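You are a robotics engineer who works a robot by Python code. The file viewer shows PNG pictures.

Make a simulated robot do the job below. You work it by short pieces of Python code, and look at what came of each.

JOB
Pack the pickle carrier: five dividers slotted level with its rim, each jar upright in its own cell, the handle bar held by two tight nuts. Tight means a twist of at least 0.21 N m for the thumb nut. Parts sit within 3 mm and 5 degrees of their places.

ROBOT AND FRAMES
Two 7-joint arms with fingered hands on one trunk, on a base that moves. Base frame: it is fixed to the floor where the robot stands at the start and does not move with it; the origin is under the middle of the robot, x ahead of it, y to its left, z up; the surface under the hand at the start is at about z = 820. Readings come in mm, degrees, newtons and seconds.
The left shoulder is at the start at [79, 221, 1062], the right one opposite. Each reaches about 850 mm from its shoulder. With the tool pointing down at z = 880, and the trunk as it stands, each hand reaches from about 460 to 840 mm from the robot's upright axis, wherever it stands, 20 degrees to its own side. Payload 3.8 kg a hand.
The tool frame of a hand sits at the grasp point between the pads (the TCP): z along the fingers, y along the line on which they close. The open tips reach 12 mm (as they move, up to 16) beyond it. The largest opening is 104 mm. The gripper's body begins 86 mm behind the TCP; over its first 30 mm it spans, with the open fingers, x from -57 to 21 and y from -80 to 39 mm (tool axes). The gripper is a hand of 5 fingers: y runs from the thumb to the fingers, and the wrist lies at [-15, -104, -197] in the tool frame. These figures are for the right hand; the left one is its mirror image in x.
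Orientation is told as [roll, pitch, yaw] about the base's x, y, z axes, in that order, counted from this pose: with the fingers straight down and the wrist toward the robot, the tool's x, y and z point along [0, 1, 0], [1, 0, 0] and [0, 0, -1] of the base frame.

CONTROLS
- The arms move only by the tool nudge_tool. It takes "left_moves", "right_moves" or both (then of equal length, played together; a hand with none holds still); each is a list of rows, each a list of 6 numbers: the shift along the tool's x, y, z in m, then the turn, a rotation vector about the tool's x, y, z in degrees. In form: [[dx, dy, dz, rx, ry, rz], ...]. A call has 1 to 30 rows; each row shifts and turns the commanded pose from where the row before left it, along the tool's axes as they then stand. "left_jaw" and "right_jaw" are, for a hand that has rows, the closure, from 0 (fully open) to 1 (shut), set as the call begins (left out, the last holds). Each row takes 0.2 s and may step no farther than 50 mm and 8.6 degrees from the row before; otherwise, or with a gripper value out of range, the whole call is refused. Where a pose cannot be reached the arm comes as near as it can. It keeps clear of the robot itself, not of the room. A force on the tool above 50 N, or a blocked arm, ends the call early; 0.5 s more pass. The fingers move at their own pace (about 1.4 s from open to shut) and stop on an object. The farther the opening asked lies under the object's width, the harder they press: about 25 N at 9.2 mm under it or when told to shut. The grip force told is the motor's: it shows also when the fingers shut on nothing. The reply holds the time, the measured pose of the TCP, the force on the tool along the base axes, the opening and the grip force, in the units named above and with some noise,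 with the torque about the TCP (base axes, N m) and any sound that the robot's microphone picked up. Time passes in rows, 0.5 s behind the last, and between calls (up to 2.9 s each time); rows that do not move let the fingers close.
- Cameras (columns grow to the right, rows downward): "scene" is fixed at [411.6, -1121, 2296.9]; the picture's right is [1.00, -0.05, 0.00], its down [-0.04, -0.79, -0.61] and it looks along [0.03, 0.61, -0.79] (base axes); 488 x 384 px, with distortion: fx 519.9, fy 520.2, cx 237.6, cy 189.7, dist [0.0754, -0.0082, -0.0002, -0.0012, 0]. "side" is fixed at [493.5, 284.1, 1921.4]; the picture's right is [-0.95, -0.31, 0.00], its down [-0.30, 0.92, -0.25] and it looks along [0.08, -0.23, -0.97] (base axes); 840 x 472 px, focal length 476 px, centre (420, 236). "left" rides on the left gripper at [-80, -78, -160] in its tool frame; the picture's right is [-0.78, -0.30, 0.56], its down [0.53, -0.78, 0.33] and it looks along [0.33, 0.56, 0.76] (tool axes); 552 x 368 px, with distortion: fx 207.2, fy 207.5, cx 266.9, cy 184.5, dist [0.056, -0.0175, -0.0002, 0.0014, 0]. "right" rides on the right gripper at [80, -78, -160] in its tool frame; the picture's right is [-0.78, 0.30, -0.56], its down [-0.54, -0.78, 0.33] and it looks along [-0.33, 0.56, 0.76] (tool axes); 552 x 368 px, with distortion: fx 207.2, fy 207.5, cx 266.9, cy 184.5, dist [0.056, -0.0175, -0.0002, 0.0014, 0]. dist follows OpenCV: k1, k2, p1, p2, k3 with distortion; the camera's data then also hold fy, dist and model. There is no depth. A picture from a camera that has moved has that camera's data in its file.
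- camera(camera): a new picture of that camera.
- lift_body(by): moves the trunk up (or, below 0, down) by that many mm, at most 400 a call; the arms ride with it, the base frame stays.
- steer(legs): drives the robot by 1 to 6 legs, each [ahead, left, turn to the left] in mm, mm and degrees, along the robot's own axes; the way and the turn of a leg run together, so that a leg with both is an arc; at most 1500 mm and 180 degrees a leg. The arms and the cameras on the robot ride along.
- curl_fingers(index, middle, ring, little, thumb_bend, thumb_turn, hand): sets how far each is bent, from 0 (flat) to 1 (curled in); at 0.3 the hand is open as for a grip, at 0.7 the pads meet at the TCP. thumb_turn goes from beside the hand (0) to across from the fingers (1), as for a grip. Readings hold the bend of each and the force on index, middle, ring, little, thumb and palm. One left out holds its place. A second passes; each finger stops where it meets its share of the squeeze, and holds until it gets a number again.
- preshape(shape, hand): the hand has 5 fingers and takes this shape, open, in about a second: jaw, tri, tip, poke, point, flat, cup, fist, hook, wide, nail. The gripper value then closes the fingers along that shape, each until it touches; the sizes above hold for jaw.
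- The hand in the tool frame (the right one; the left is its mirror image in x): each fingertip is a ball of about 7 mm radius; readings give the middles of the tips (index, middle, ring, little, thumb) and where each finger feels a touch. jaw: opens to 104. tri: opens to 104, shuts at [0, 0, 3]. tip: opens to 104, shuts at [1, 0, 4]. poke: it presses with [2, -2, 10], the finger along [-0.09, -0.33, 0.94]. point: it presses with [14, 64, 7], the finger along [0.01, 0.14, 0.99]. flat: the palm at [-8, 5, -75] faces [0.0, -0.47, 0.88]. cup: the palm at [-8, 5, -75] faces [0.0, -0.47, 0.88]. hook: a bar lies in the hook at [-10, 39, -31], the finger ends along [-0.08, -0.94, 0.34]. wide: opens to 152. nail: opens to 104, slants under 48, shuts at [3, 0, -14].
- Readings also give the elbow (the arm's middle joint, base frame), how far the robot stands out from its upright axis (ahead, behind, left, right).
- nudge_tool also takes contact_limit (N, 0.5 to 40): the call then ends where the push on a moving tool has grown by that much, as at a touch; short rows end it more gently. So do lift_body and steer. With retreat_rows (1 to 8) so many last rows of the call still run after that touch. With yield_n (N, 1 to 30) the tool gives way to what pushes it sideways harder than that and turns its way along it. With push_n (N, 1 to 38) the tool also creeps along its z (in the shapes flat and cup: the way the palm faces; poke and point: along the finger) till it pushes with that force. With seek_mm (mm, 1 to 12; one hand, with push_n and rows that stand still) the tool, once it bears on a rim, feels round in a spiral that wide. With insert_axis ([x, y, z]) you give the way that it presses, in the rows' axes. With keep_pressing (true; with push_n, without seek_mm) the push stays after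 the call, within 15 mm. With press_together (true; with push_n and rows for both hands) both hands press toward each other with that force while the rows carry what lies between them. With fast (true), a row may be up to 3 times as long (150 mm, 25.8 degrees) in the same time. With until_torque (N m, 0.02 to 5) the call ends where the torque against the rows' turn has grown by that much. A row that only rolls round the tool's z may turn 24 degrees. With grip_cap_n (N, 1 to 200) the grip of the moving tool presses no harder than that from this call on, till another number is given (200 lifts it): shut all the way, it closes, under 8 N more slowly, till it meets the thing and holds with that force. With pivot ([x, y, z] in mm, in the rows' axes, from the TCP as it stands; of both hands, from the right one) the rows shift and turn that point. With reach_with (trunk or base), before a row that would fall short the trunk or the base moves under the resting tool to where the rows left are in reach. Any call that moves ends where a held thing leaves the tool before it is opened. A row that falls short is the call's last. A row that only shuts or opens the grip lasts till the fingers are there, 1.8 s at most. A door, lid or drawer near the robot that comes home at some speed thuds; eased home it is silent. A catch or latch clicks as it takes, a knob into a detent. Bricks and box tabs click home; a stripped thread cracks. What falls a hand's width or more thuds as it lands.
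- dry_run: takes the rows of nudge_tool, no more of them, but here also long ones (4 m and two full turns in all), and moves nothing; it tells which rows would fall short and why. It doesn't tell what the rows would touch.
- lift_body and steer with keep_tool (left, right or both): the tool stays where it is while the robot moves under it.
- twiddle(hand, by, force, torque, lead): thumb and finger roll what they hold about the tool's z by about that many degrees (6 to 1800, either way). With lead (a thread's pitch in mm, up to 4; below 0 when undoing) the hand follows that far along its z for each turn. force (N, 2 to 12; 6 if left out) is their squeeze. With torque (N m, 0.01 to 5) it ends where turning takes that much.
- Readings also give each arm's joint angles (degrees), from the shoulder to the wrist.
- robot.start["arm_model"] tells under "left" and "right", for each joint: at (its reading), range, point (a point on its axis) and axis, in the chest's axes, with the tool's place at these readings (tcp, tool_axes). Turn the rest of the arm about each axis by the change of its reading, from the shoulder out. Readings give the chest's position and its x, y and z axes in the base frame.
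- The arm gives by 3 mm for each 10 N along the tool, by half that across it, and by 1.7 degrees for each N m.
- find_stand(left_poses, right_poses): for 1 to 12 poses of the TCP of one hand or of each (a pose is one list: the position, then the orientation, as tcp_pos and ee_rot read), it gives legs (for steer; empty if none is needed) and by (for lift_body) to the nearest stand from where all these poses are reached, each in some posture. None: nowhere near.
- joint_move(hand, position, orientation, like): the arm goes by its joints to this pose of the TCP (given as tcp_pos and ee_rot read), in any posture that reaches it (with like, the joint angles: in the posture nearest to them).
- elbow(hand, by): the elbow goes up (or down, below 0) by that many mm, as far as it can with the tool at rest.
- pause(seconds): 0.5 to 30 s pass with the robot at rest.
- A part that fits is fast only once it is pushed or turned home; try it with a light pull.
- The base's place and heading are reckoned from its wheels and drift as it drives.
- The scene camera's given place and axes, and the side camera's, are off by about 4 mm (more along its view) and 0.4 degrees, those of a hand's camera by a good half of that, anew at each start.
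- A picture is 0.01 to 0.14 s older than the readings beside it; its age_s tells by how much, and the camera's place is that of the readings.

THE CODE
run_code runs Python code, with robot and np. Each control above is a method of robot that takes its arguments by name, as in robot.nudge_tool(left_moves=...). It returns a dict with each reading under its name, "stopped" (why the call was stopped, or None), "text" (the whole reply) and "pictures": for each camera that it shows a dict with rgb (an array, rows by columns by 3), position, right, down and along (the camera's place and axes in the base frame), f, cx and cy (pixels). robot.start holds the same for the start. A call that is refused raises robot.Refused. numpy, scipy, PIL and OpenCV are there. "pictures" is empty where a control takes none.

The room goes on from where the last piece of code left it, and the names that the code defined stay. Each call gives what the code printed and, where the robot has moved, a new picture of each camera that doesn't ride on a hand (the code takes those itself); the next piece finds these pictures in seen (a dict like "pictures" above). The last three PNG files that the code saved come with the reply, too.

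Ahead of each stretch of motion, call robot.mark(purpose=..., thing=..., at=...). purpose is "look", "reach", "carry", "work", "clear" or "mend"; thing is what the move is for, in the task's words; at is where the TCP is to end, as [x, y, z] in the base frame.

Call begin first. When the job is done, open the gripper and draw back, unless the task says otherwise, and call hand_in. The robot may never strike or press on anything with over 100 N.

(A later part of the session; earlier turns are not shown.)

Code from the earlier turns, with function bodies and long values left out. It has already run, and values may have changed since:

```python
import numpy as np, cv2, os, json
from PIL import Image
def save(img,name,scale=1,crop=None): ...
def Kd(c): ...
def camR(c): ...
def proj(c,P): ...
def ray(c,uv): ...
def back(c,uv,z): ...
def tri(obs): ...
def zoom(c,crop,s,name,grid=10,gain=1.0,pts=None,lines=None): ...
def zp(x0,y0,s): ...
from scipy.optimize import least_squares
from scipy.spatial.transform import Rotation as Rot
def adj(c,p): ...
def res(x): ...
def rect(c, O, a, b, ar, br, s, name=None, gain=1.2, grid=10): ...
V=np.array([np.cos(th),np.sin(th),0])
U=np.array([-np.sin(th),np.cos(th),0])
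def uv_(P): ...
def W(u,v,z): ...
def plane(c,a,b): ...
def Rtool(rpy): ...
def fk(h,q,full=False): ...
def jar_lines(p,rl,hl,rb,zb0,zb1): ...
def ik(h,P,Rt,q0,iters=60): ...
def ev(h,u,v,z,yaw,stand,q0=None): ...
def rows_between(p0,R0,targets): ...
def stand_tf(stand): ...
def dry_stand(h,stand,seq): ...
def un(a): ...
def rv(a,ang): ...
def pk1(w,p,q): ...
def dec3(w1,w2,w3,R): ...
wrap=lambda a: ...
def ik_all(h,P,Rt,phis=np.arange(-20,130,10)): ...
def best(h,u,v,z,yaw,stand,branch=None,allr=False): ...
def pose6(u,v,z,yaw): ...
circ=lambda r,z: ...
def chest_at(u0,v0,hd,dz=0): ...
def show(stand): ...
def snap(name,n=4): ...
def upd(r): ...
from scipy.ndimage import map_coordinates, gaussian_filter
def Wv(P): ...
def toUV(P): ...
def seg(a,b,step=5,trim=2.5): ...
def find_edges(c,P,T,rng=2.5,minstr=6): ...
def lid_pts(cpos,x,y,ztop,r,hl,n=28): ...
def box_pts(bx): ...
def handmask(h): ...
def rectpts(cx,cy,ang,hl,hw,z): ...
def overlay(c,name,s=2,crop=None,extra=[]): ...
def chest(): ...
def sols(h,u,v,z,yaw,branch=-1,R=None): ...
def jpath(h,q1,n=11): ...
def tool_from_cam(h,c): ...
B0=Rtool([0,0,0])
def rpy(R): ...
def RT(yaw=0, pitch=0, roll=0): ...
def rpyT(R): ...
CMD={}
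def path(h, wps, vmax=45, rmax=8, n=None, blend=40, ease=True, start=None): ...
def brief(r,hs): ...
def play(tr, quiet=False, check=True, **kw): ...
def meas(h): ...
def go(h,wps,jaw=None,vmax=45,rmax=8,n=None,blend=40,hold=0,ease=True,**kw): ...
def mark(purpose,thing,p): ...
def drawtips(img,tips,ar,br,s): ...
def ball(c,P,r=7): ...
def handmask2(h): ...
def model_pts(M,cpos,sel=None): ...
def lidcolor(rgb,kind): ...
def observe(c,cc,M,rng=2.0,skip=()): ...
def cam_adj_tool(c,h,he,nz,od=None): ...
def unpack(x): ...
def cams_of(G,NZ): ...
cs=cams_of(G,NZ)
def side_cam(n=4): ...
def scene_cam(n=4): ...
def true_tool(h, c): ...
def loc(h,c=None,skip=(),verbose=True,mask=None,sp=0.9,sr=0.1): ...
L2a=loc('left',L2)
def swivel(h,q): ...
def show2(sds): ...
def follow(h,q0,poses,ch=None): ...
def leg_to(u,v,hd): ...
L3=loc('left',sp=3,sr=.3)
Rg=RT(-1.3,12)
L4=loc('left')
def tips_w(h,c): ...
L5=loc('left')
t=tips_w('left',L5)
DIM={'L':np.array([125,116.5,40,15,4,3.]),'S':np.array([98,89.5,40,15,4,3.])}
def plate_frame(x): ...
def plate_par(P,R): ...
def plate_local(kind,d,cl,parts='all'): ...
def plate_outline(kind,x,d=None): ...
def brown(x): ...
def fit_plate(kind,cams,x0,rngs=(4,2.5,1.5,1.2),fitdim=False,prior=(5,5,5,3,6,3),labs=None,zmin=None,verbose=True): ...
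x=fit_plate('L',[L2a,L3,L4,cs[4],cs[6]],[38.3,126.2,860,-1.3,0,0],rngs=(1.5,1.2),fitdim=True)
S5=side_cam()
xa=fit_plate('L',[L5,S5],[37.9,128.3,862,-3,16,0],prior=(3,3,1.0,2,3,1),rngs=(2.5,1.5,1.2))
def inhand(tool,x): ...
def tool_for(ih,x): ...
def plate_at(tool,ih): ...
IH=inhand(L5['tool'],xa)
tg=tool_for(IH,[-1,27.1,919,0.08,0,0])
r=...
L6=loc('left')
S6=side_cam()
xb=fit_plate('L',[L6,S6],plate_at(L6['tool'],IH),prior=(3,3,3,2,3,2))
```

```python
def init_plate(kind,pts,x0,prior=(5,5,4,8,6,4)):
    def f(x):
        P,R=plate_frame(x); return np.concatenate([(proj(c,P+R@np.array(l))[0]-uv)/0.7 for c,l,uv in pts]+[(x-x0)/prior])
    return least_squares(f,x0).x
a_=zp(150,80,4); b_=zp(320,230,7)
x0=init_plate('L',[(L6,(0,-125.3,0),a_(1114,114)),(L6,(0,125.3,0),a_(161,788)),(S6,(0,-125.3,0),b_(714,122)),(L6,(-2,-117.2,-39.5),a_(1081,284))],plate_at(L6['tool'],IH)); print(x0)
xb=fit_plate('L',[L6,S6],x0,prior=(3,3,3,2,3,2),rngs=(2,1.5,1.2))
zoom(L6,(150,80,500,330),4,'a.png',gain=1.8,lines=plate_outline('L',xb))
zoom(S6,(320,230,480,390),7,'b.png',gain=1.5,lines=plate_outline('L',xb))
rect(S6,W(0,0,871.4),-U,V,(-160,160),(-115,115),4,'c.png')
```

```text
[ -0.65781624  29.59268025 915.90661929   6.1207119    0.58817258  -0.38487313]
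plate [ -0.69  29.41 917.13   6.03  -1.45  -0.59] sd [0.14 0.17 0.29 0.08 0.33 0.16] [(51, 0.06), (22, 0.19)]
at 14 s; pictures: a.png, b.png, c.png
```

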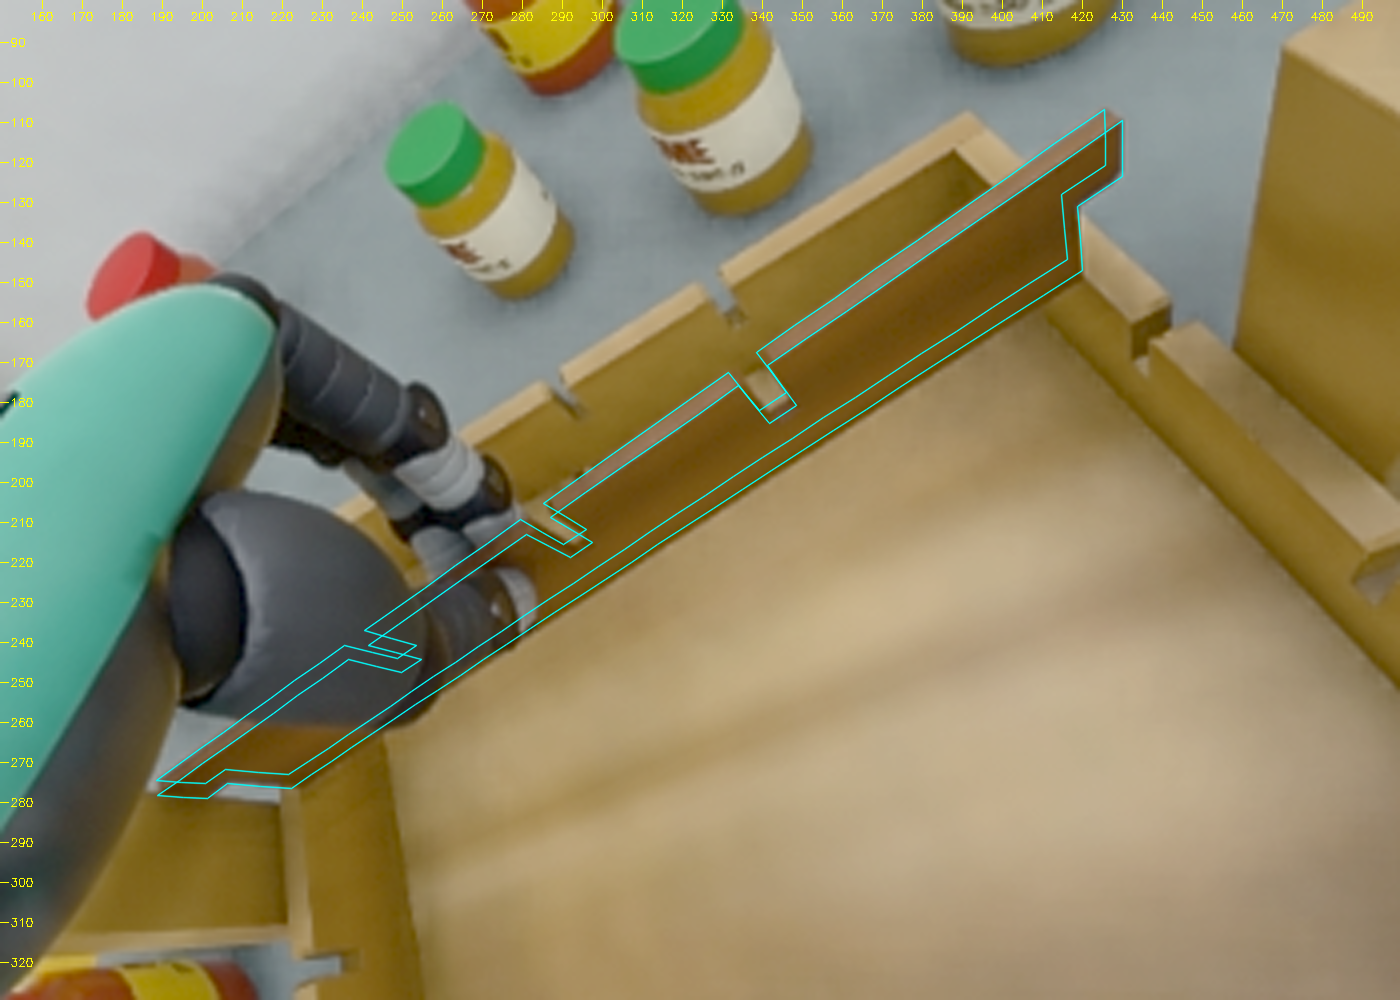

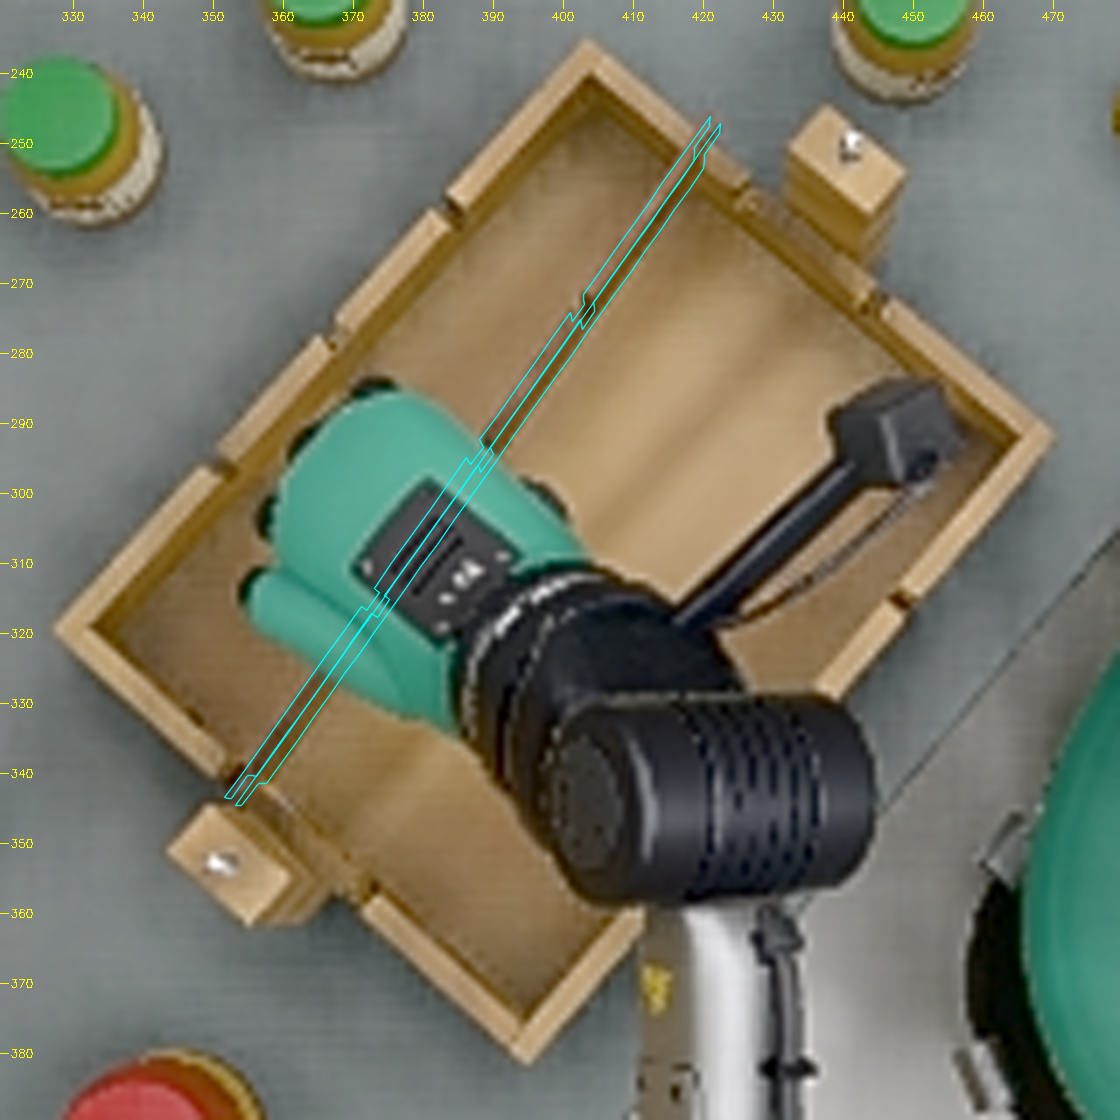

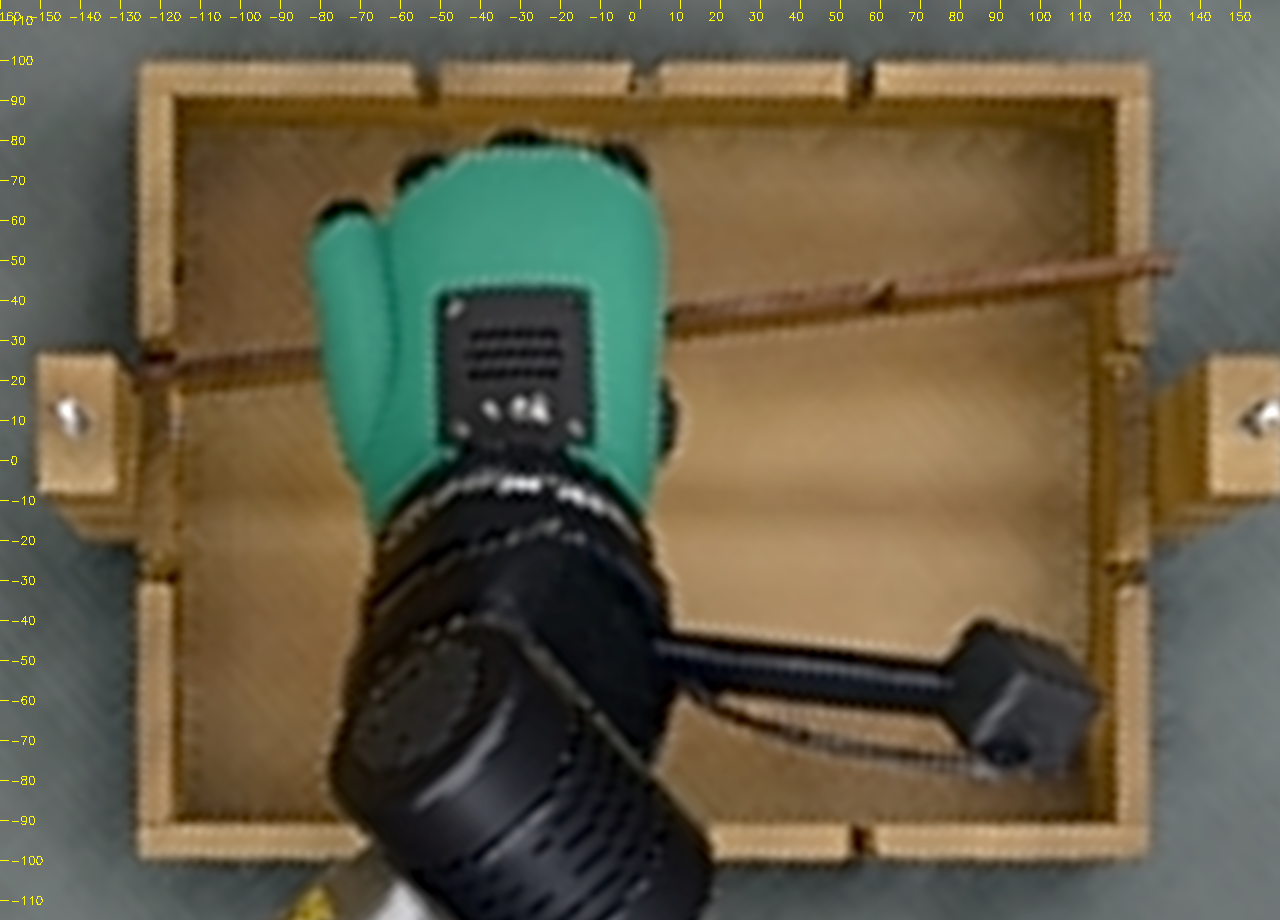

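```python
def ihp(ih):
    x=plate_at((W(0,0,0),RT()),ih); return np.round(x,2)
print('in hand before',ihp(IH)); IH=inhand(L6['tool'],xb); print('now',ihp(IH))
CMD['left']=list(L6['tool'])
tg=tool_for(IH,[-1,27.1,914.5,0.08,0,0]); print(uv_(tg[0]),rpyT(tg[1]))
r=go('left',[tg],vmax=10,rmax=3); print(r['left_fingertips'],r['left_bend'])
L7=loc('left'); S7=side_cam()
xb=fit_plate('L',[L7,S7],plate_at(L7['tool'],IH),prior=(3,3,3,2,3,2),rngs=(3,2,1.5,1.2))
print('now',ihp(inhand(L7['tool'],xb)))
zoom(L7,(150,80,500,330),4,'a.png',gain=1.8,lines=plate_outline('L',xb))
rect(S7,W(0,0,871.4),-U,V,(-160,160),(-115,115),4,'c.png')
```

```text
in hand before [-19.03  -1.14   7.99  -1.75   4.84   0.42]
now [-19.25   1.59   5.45   4.23   3.11   0.63]
[ 18.3  27.2 908.8] [-0.40133315 -3.14779458 -4.15577994]
left t 14.5 tcp [ 18.5  26.3 908.8] cmd [ 18.3  27.2 908.8] rot [-0.5 -3.2 -4. ] F [0.5, -0.5, -0.3] M [0.0, 0.0, 0.0] w 0.0 g 20.2 ff [9.9, 10.4, 0.1, 0.0, 20.3, 0.0] 
   q [63.0, 88.6, -40.6, 138.6, 68.0, -66.5, 46.6] elbow [ 254.8 -334.4 1060.3] stopped None
   extra {'left_touch': [[-8.7, 3.9, 3.7], [6.6, 1.2, 2.7], None, None, [-1.9, -1.1, 3.2]], "left joints allow a turn about the tool's z of": [210.0, -120.0]}
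[[-8.8, 7.1, 3.2], [6.6, 6.6, 2.5], [24.4, -4.4, -65.0], [37.0, -6.5, -70.9], [-2.4, -7.1, 3.9]] [0.69, 0.7, 1.0, 1.0, 0.7, 1.0]
left n 154 nz [-0.12  0.51 -0.15 -0.02 -0.01 -0.01] true tcp [ 18.1  27.8 909.1] [-0.54 -3.23 -4.09] cmd [ 18.3  27.2 908.8] [-0.4  -3.15 -4.16] true-cmd [-0.1  0.6  0.2]
plate [ -0.94  27.93 914.69   0.57  -0.17  -1.33] sd [0.11 0.13 0.25 0.06 0.34 0.13] [(50, 0.06), (22, 0.21)]
now [-19.08   1.84   5.35   4.73   3.01  -0.53]
at 14 s; pictures: scene, side, a.png, c.png
```

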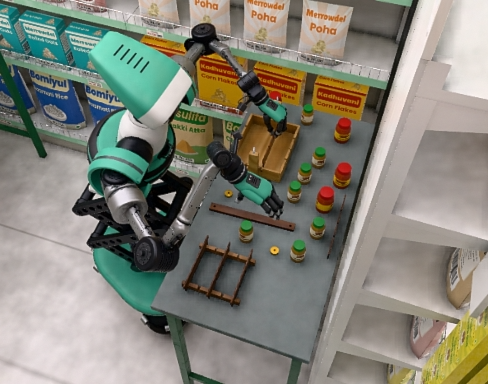

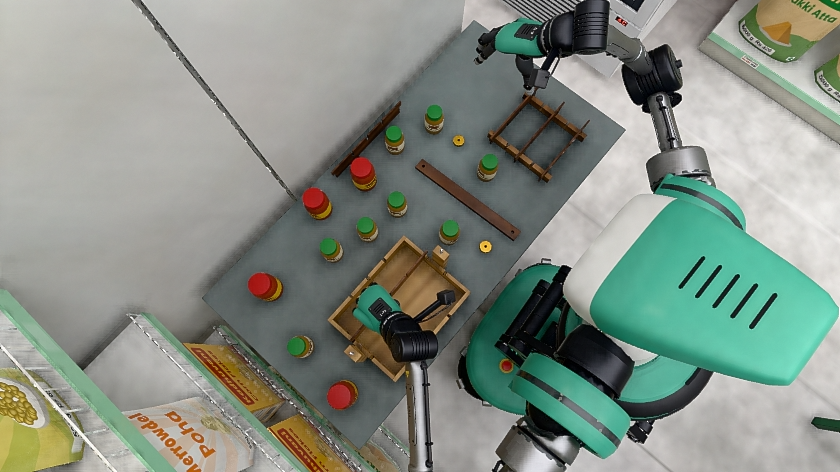

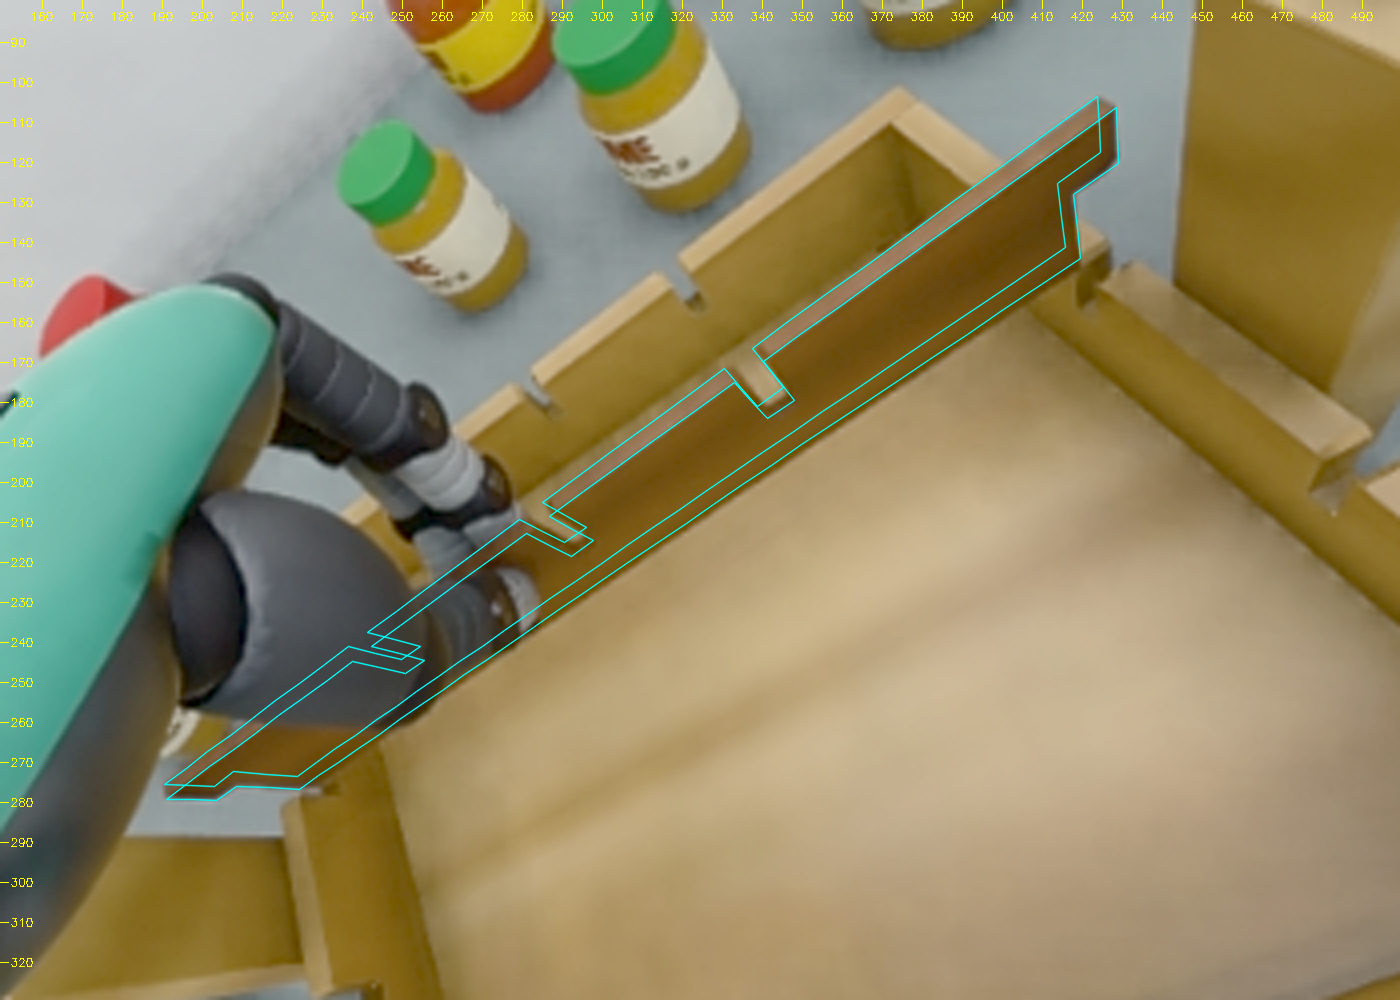

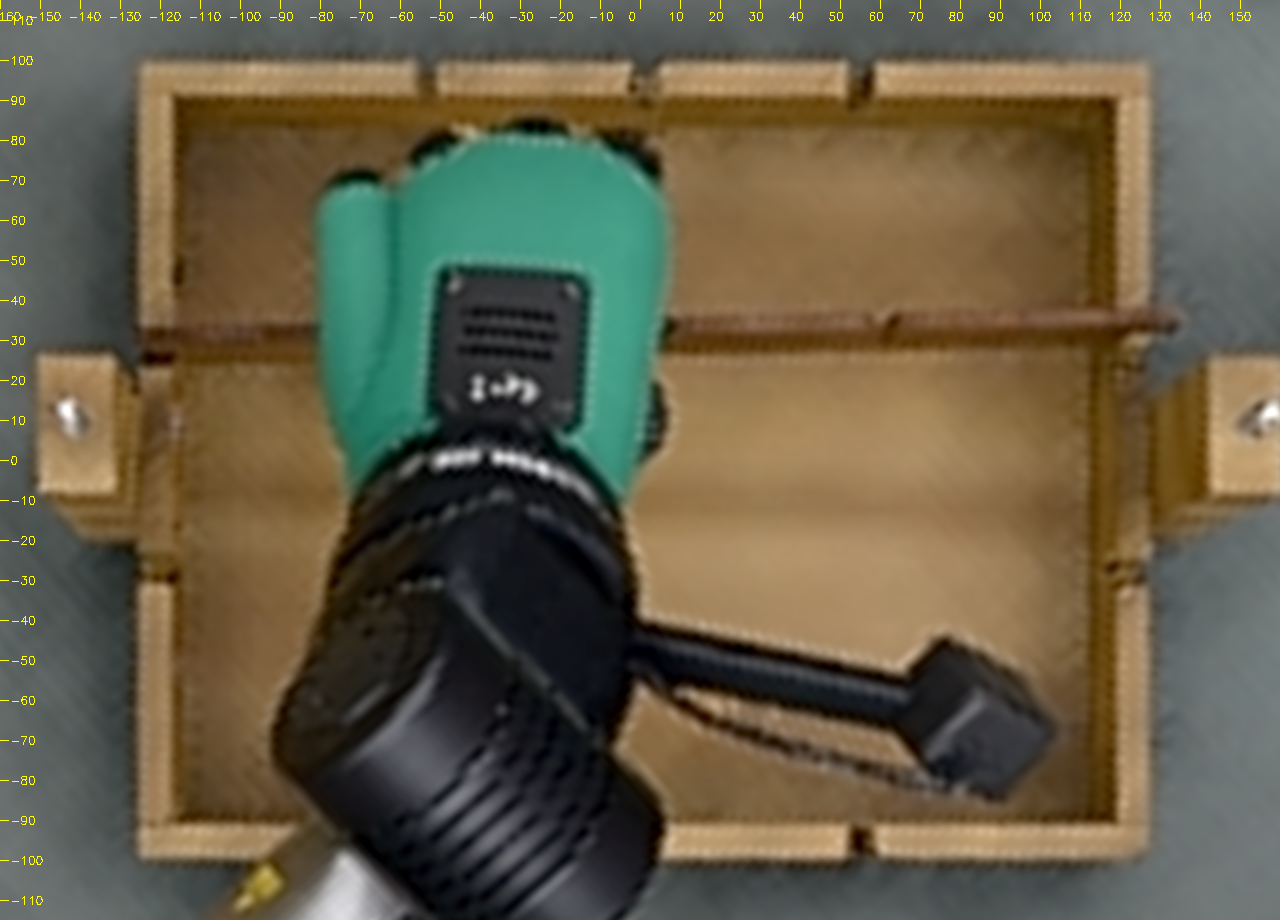

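```python
def handmask3(h):
    m=np.zeros((368,552),np.uint8)
    poly=np.array([[0,232],[80,232],[150,165],[180,148],[208,145],[262,175],[280,195],[283,215],[286,236],[262,256],[248,264],[215,262],[196,258],[186,282],[150,340],[145,368],[0,368]])
    if h=='right': poly=np.c_[534-poly[:,0],poly[:,1]]; poly[0,0]=poly[-1,0]=552
    cv2.fillPoly(m,[poly],1); return m>0
HM3={h:handmask3(h) for h in('left','right')}
for c in (L6,L7): c['mask']=HM3['left']
for c,s_,x0_ in((L6,S6,[-0.69,29.41,917.13,6.03,-1.45,-0.59]),(L7,S7,xb)):
    x=fit_plate('L',[c,s_],x0_,prior=(3,3,3,2,3,2),rngs=(1.5,1.2)); print(ihp(inhand(c['tool'],x)))
xb=x
def prof(c,a,b,wdir,w=2,step=0.2):
    a=np.array(a,float); b=np.array(b,float); n=int(np.linalg.norm(b-a)/step)+1; t=np.linspace(0,1,n); out=0
    for o in np.linspace(-w,w,5):
        uv=proj(c,Wv(a+t[:,None]*(b-a)+o*np.array(wdir)))
        out=out+np.stack([map_coordinates(c['rgb'][...,k].astype(float),[uv[:,1],uv[:,0]],order=3) for k in range(3)],-1)/5
    return a+t[:,None]*(b-a),out
ims=[]
for c in (L6,L7,L4,L5,L3):
    ims.append(np.hstack([rect(c,W(-123,0,871.4),V,U,(-40,40),(-9,9),9,gain=1.2),rect(c,W(121,0,871.4),V,U,(-40,40),(-9,9),9,gain=1.2)]))
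Image.fromarray(np.vstack(ims)).save('a.png')
ims=[rect(c,W(0,95.5,871.4),-U,Vv,(-70,70),(-9,9),9,gain=1.2) for c,Vv in ((L6,V),(L4,V),(L5,V),(L3,V))]
Image.fromarray(np.vstack(ims)).save('b.png')
```

```text
plate [ -0.84  29.59 916.9    6.05  -1.42  -0.54] sd [0.14 0.13 0.2  0.06 0.26 0.11] [(68, 0.06), (24, 0.23)]
[-19.4    1.75   5.2    4.25   3.14   0.68]
plate [ -1.    27.97 914.73   0.6   -0.05  -1.23] sd [0.11 0.11 0.16 0.05 0.26 0.09] [(68, 0.07), (22, 0.23)]
[-19.13   1.89   5.39   4.75   3.13  -0.42]
at 14 s; pictures: a.png, b.png
```

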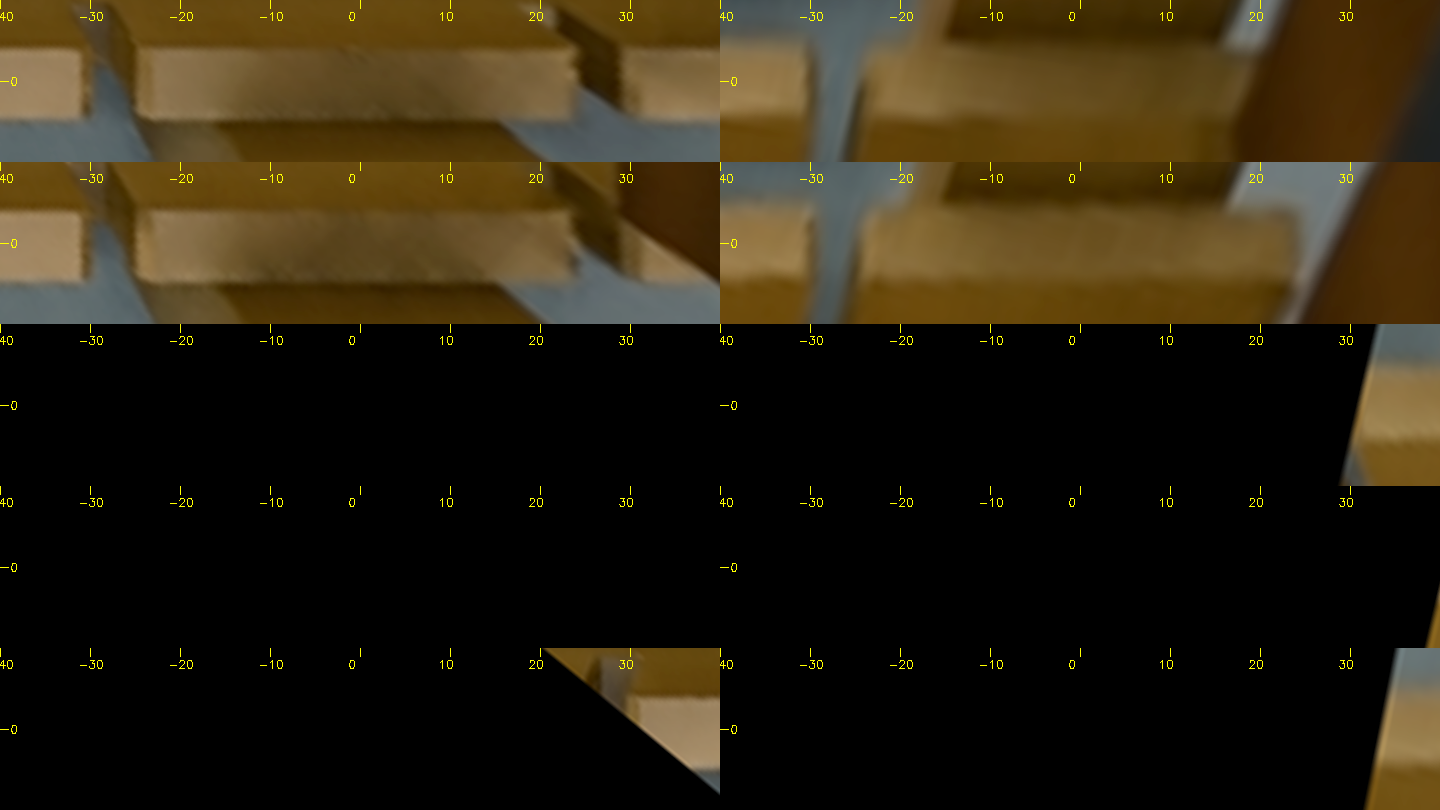

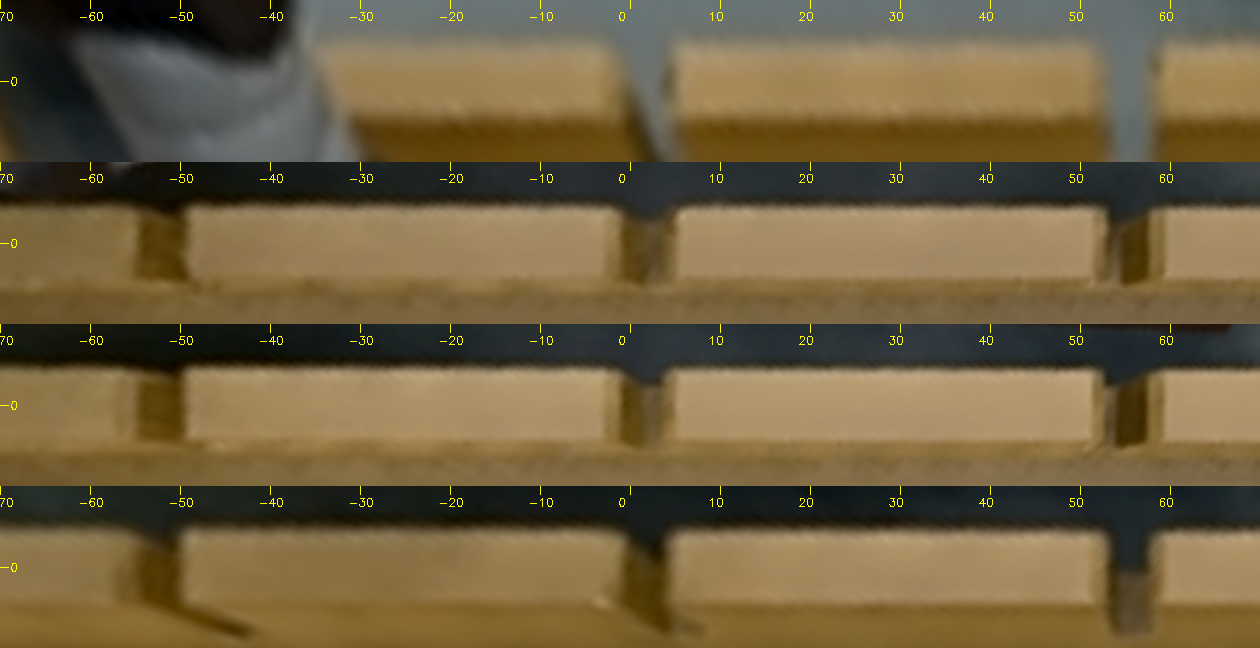

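```python
IH=inhand(L7['tool'],xb); CMD['left']=list(L7['tool'])
tx=lambda z:[-1.25,27.1,z,0.05,0,0]
tr=[tool_for(IH,tx(z)) for z in (914.3,913,911,909,907,903,898,893.5,890.5)]
r=play({'left':tr},contact_limit=2.5); print(r['left_fingertips'])
L8=loc('left',mask=HM3['left']); S8=side_cam()
xb=fit_plate('L',[L8,S8],plate_at(L8['tool'],IH),prior=(3,3,3,2,3,2),rngs=(3,2,1.5,1.2))
print('now',ihp(inhand(L8['tool'],xb)))
zoom(L8,(150,80,500,330),4,'a.png',gain=1.8,lines=plate_outline('L',xb))
rect(S8,W(0,0,871.4),-U,V,(-160,160),(-115,115),4,'c.png')
```

```text
left t 16.9 tcp [ 18.3  26.1 887.5] cmd [ 18.   27.1 885.2] rot [ 0.8 -3.1 -4.5] F [0.5, -0.1, 0.6] M [-0.05, -0.05, 0.01] w 0.0 g 19.8 ff [0.0, 0.0, 0.0, 0.0, 0.0, 0.0] 
   q [60.4, 88.5, -42.6, 139.4, 63.1, -64.8, 47.7] elbow [ 255.2 -332.7 1059.7] stopped None
   extra {"left joints allow a turn about the tool's z of": [220.0, -120.0]}
[[-9.9, 4.8, 3.7], [8.8, 1.3, 1.6], [24.4, -4.4, -65.0], [37.0, -6.5, -70.9], [-2.2, 0.3, 0.9]]
left n 148 nz [-1.35  0.14 -1.02 -0.02 -0.03 -0.03] true tcp [ 17.5  26.9 886.6] [ 0.72 -3.14 -4.66] cmd [ 18.   27.1 885.2] [ 0.68 -3.09 -4.7 ] true-cmd [-0.5 -0.2  1.4]
plate [  2.43  22.58 891.48  -1.59  -4.01  -2.8 ] sd [0.19 0.21 0.37 0.1  0.52 0.22] [(15, 0.1), (29, 0.22)]
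now [-15.28  -2.84   5.21   3.22  -0.83  -3.35]
at 17 s; pictures: scene, side, a.png, c.png
```

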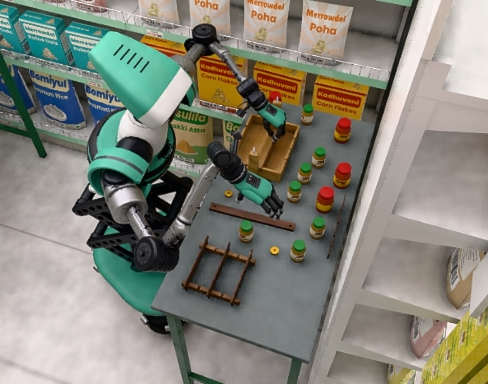

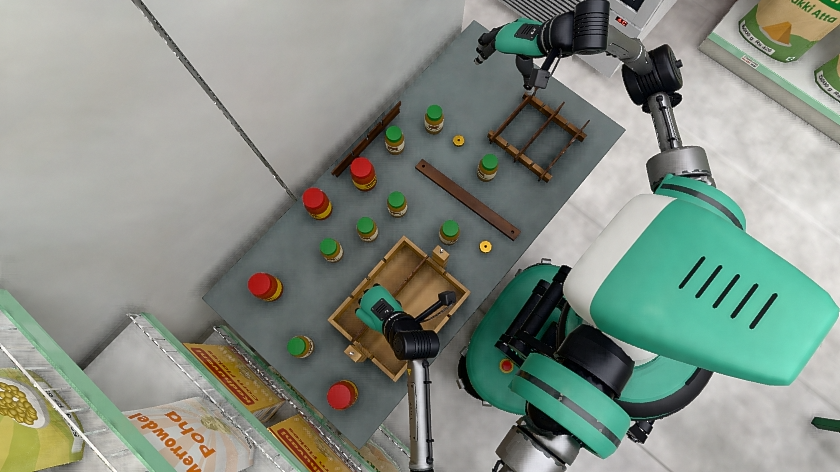

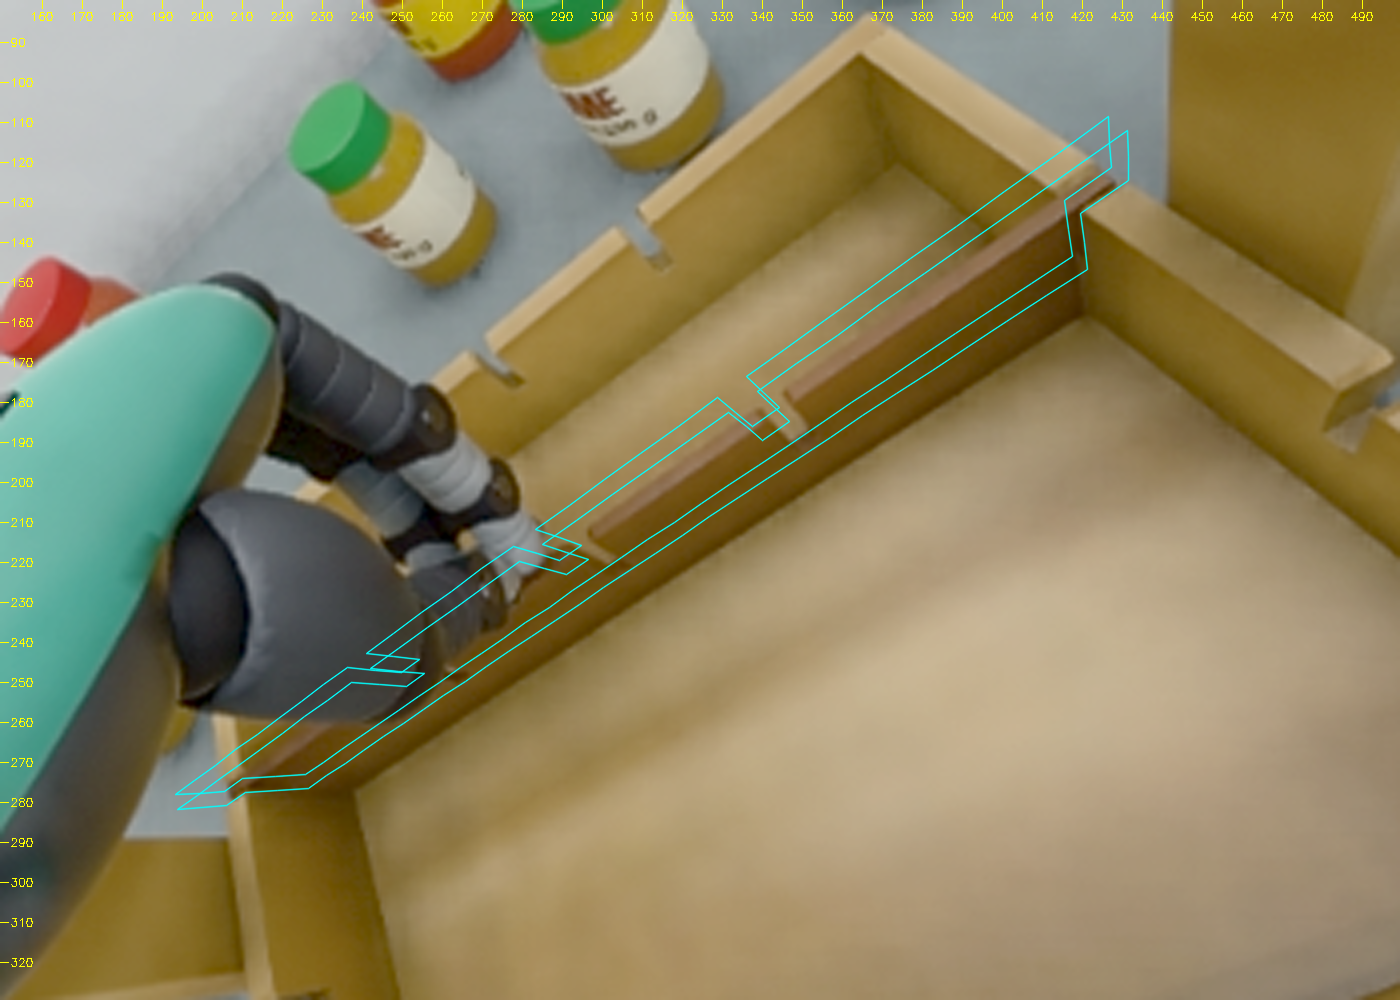

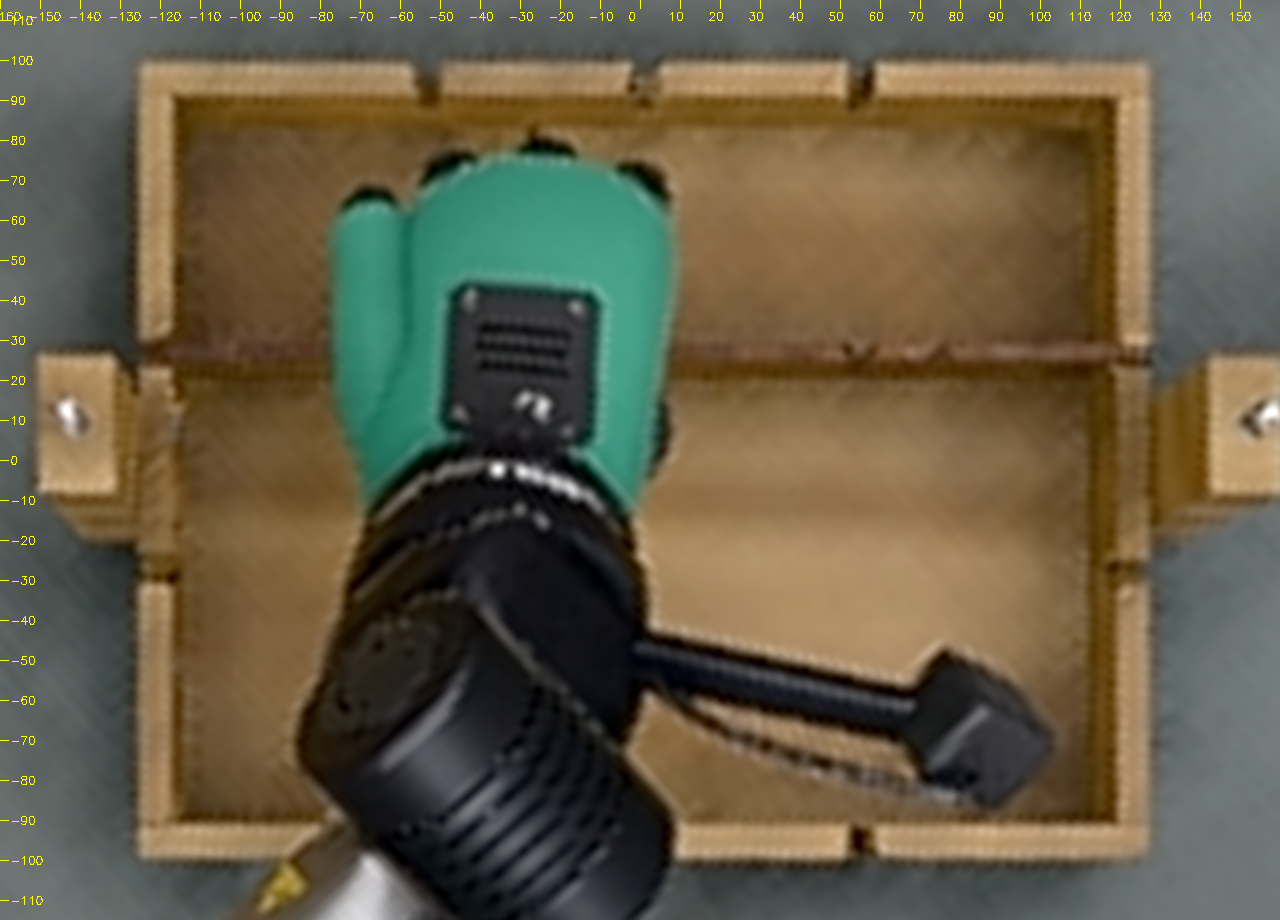

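```python
print(r['text'][:1500])
xb=fit_plate('L',[L8,S8],[-1.25,27.2,871,0,0,0],prior=(3,3,3,2,3,2),rngs=(2,1.5,1.2),labs=[0,1,2,6,7])
zoom(L8,(330,90,470,200),9,'a.png',gain=1.8)
zoom(L8,(180,230,300,310),9,'b.png',gain=1.8)
zoom(L8,(150,80,500,330),4,'c.png',gain=1.8,lines=plate_outline('L',xb))
```

```text
t: 16.9
left_tcp_pos: [603.4, 203.9, 887.5]
left_ee_rot: [0.8, -3.1, -27.0]
left_wrist_force: [0.5, -0.1, 0.6]
left_moment: [-0.05, -0.05, 0.01]
left_grip_width: 0.0
left_grip_force: 19.8
left_shape: tri
left_bend: [0.7, 0.72, 1.0, 1.0, 0.75, 1.0]
left_finger forces: [0.0, 0.0, 0.0, 0.0, 0.0, 0.0]
left_fingertips: [[-9.9, 4.8, 3.7], [8.8, 1.3, 1.6], [24.4, -4.4, -65.0], [37.0, -6.5, -70.9], [-2.2, 0.3, 0.9]]
left_joint angles: [60.4, 88.5, -42.6, 139.4, 63.1, -64.8, 47.7]
left_elbow: [362.6, 560.1, 1059.7]
right_tcp_pos: [506.3, -266.0, 1117.1]
right_ee_rot: [0.0, 0.1, -18.6]
right_wrist_force: [-0.2, -1.1, 0.8]
right_moment: [0.01, -0.01, -0.01]
right_grip_width: 103.6
right_grip_force: 0.1
right_shape: jaw
right_bend: [0.3, 0.3, 0.3, 0.3, 0.3, 0.97]
right_finger forces: [0.0, 0.0, 0.0, 0.0, 0.0, 0.0]
right_fingertips: [[5.2, 57.5, 3.2], [-11.1, 58.8, 3.6], [-28.7, 59.1, -0.1], [-43.3, 57.3, -19.3], [-0.1, -59.1, 1.5]]
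right_joint angles: [100.8, 49.3, -39.9, 107.4, -110.3, 112.7, -137.2]
right_elbow: [222.6, -383.0, 1072.8]
left joints allow a turn about the tool's z of: [220.0, -120.0]
trunk travel left (down, up): [-150.0, 306.0]
robot x, y, heading: [88.1, 107.9, -18.3]
stands out: [590.0, 369.0, 580.0, 510.0]
chest position: [128.0, 100.7, 1071.9]
chest axes: [[0.9195, -0.3095, -0.2423], [0.319, 0.9478, 0.0], [0.2296, -0.0773, 0.9702]]
plate [ -0.47  26.98 871.57  -0.43   2.02  -0.79] sd [0.12 0.14 0.24 0.08 0.19 0.13] [(61, 0.09), (17, 0.3)]
at 17 s; pictures: a.png, b.png, c.png
```

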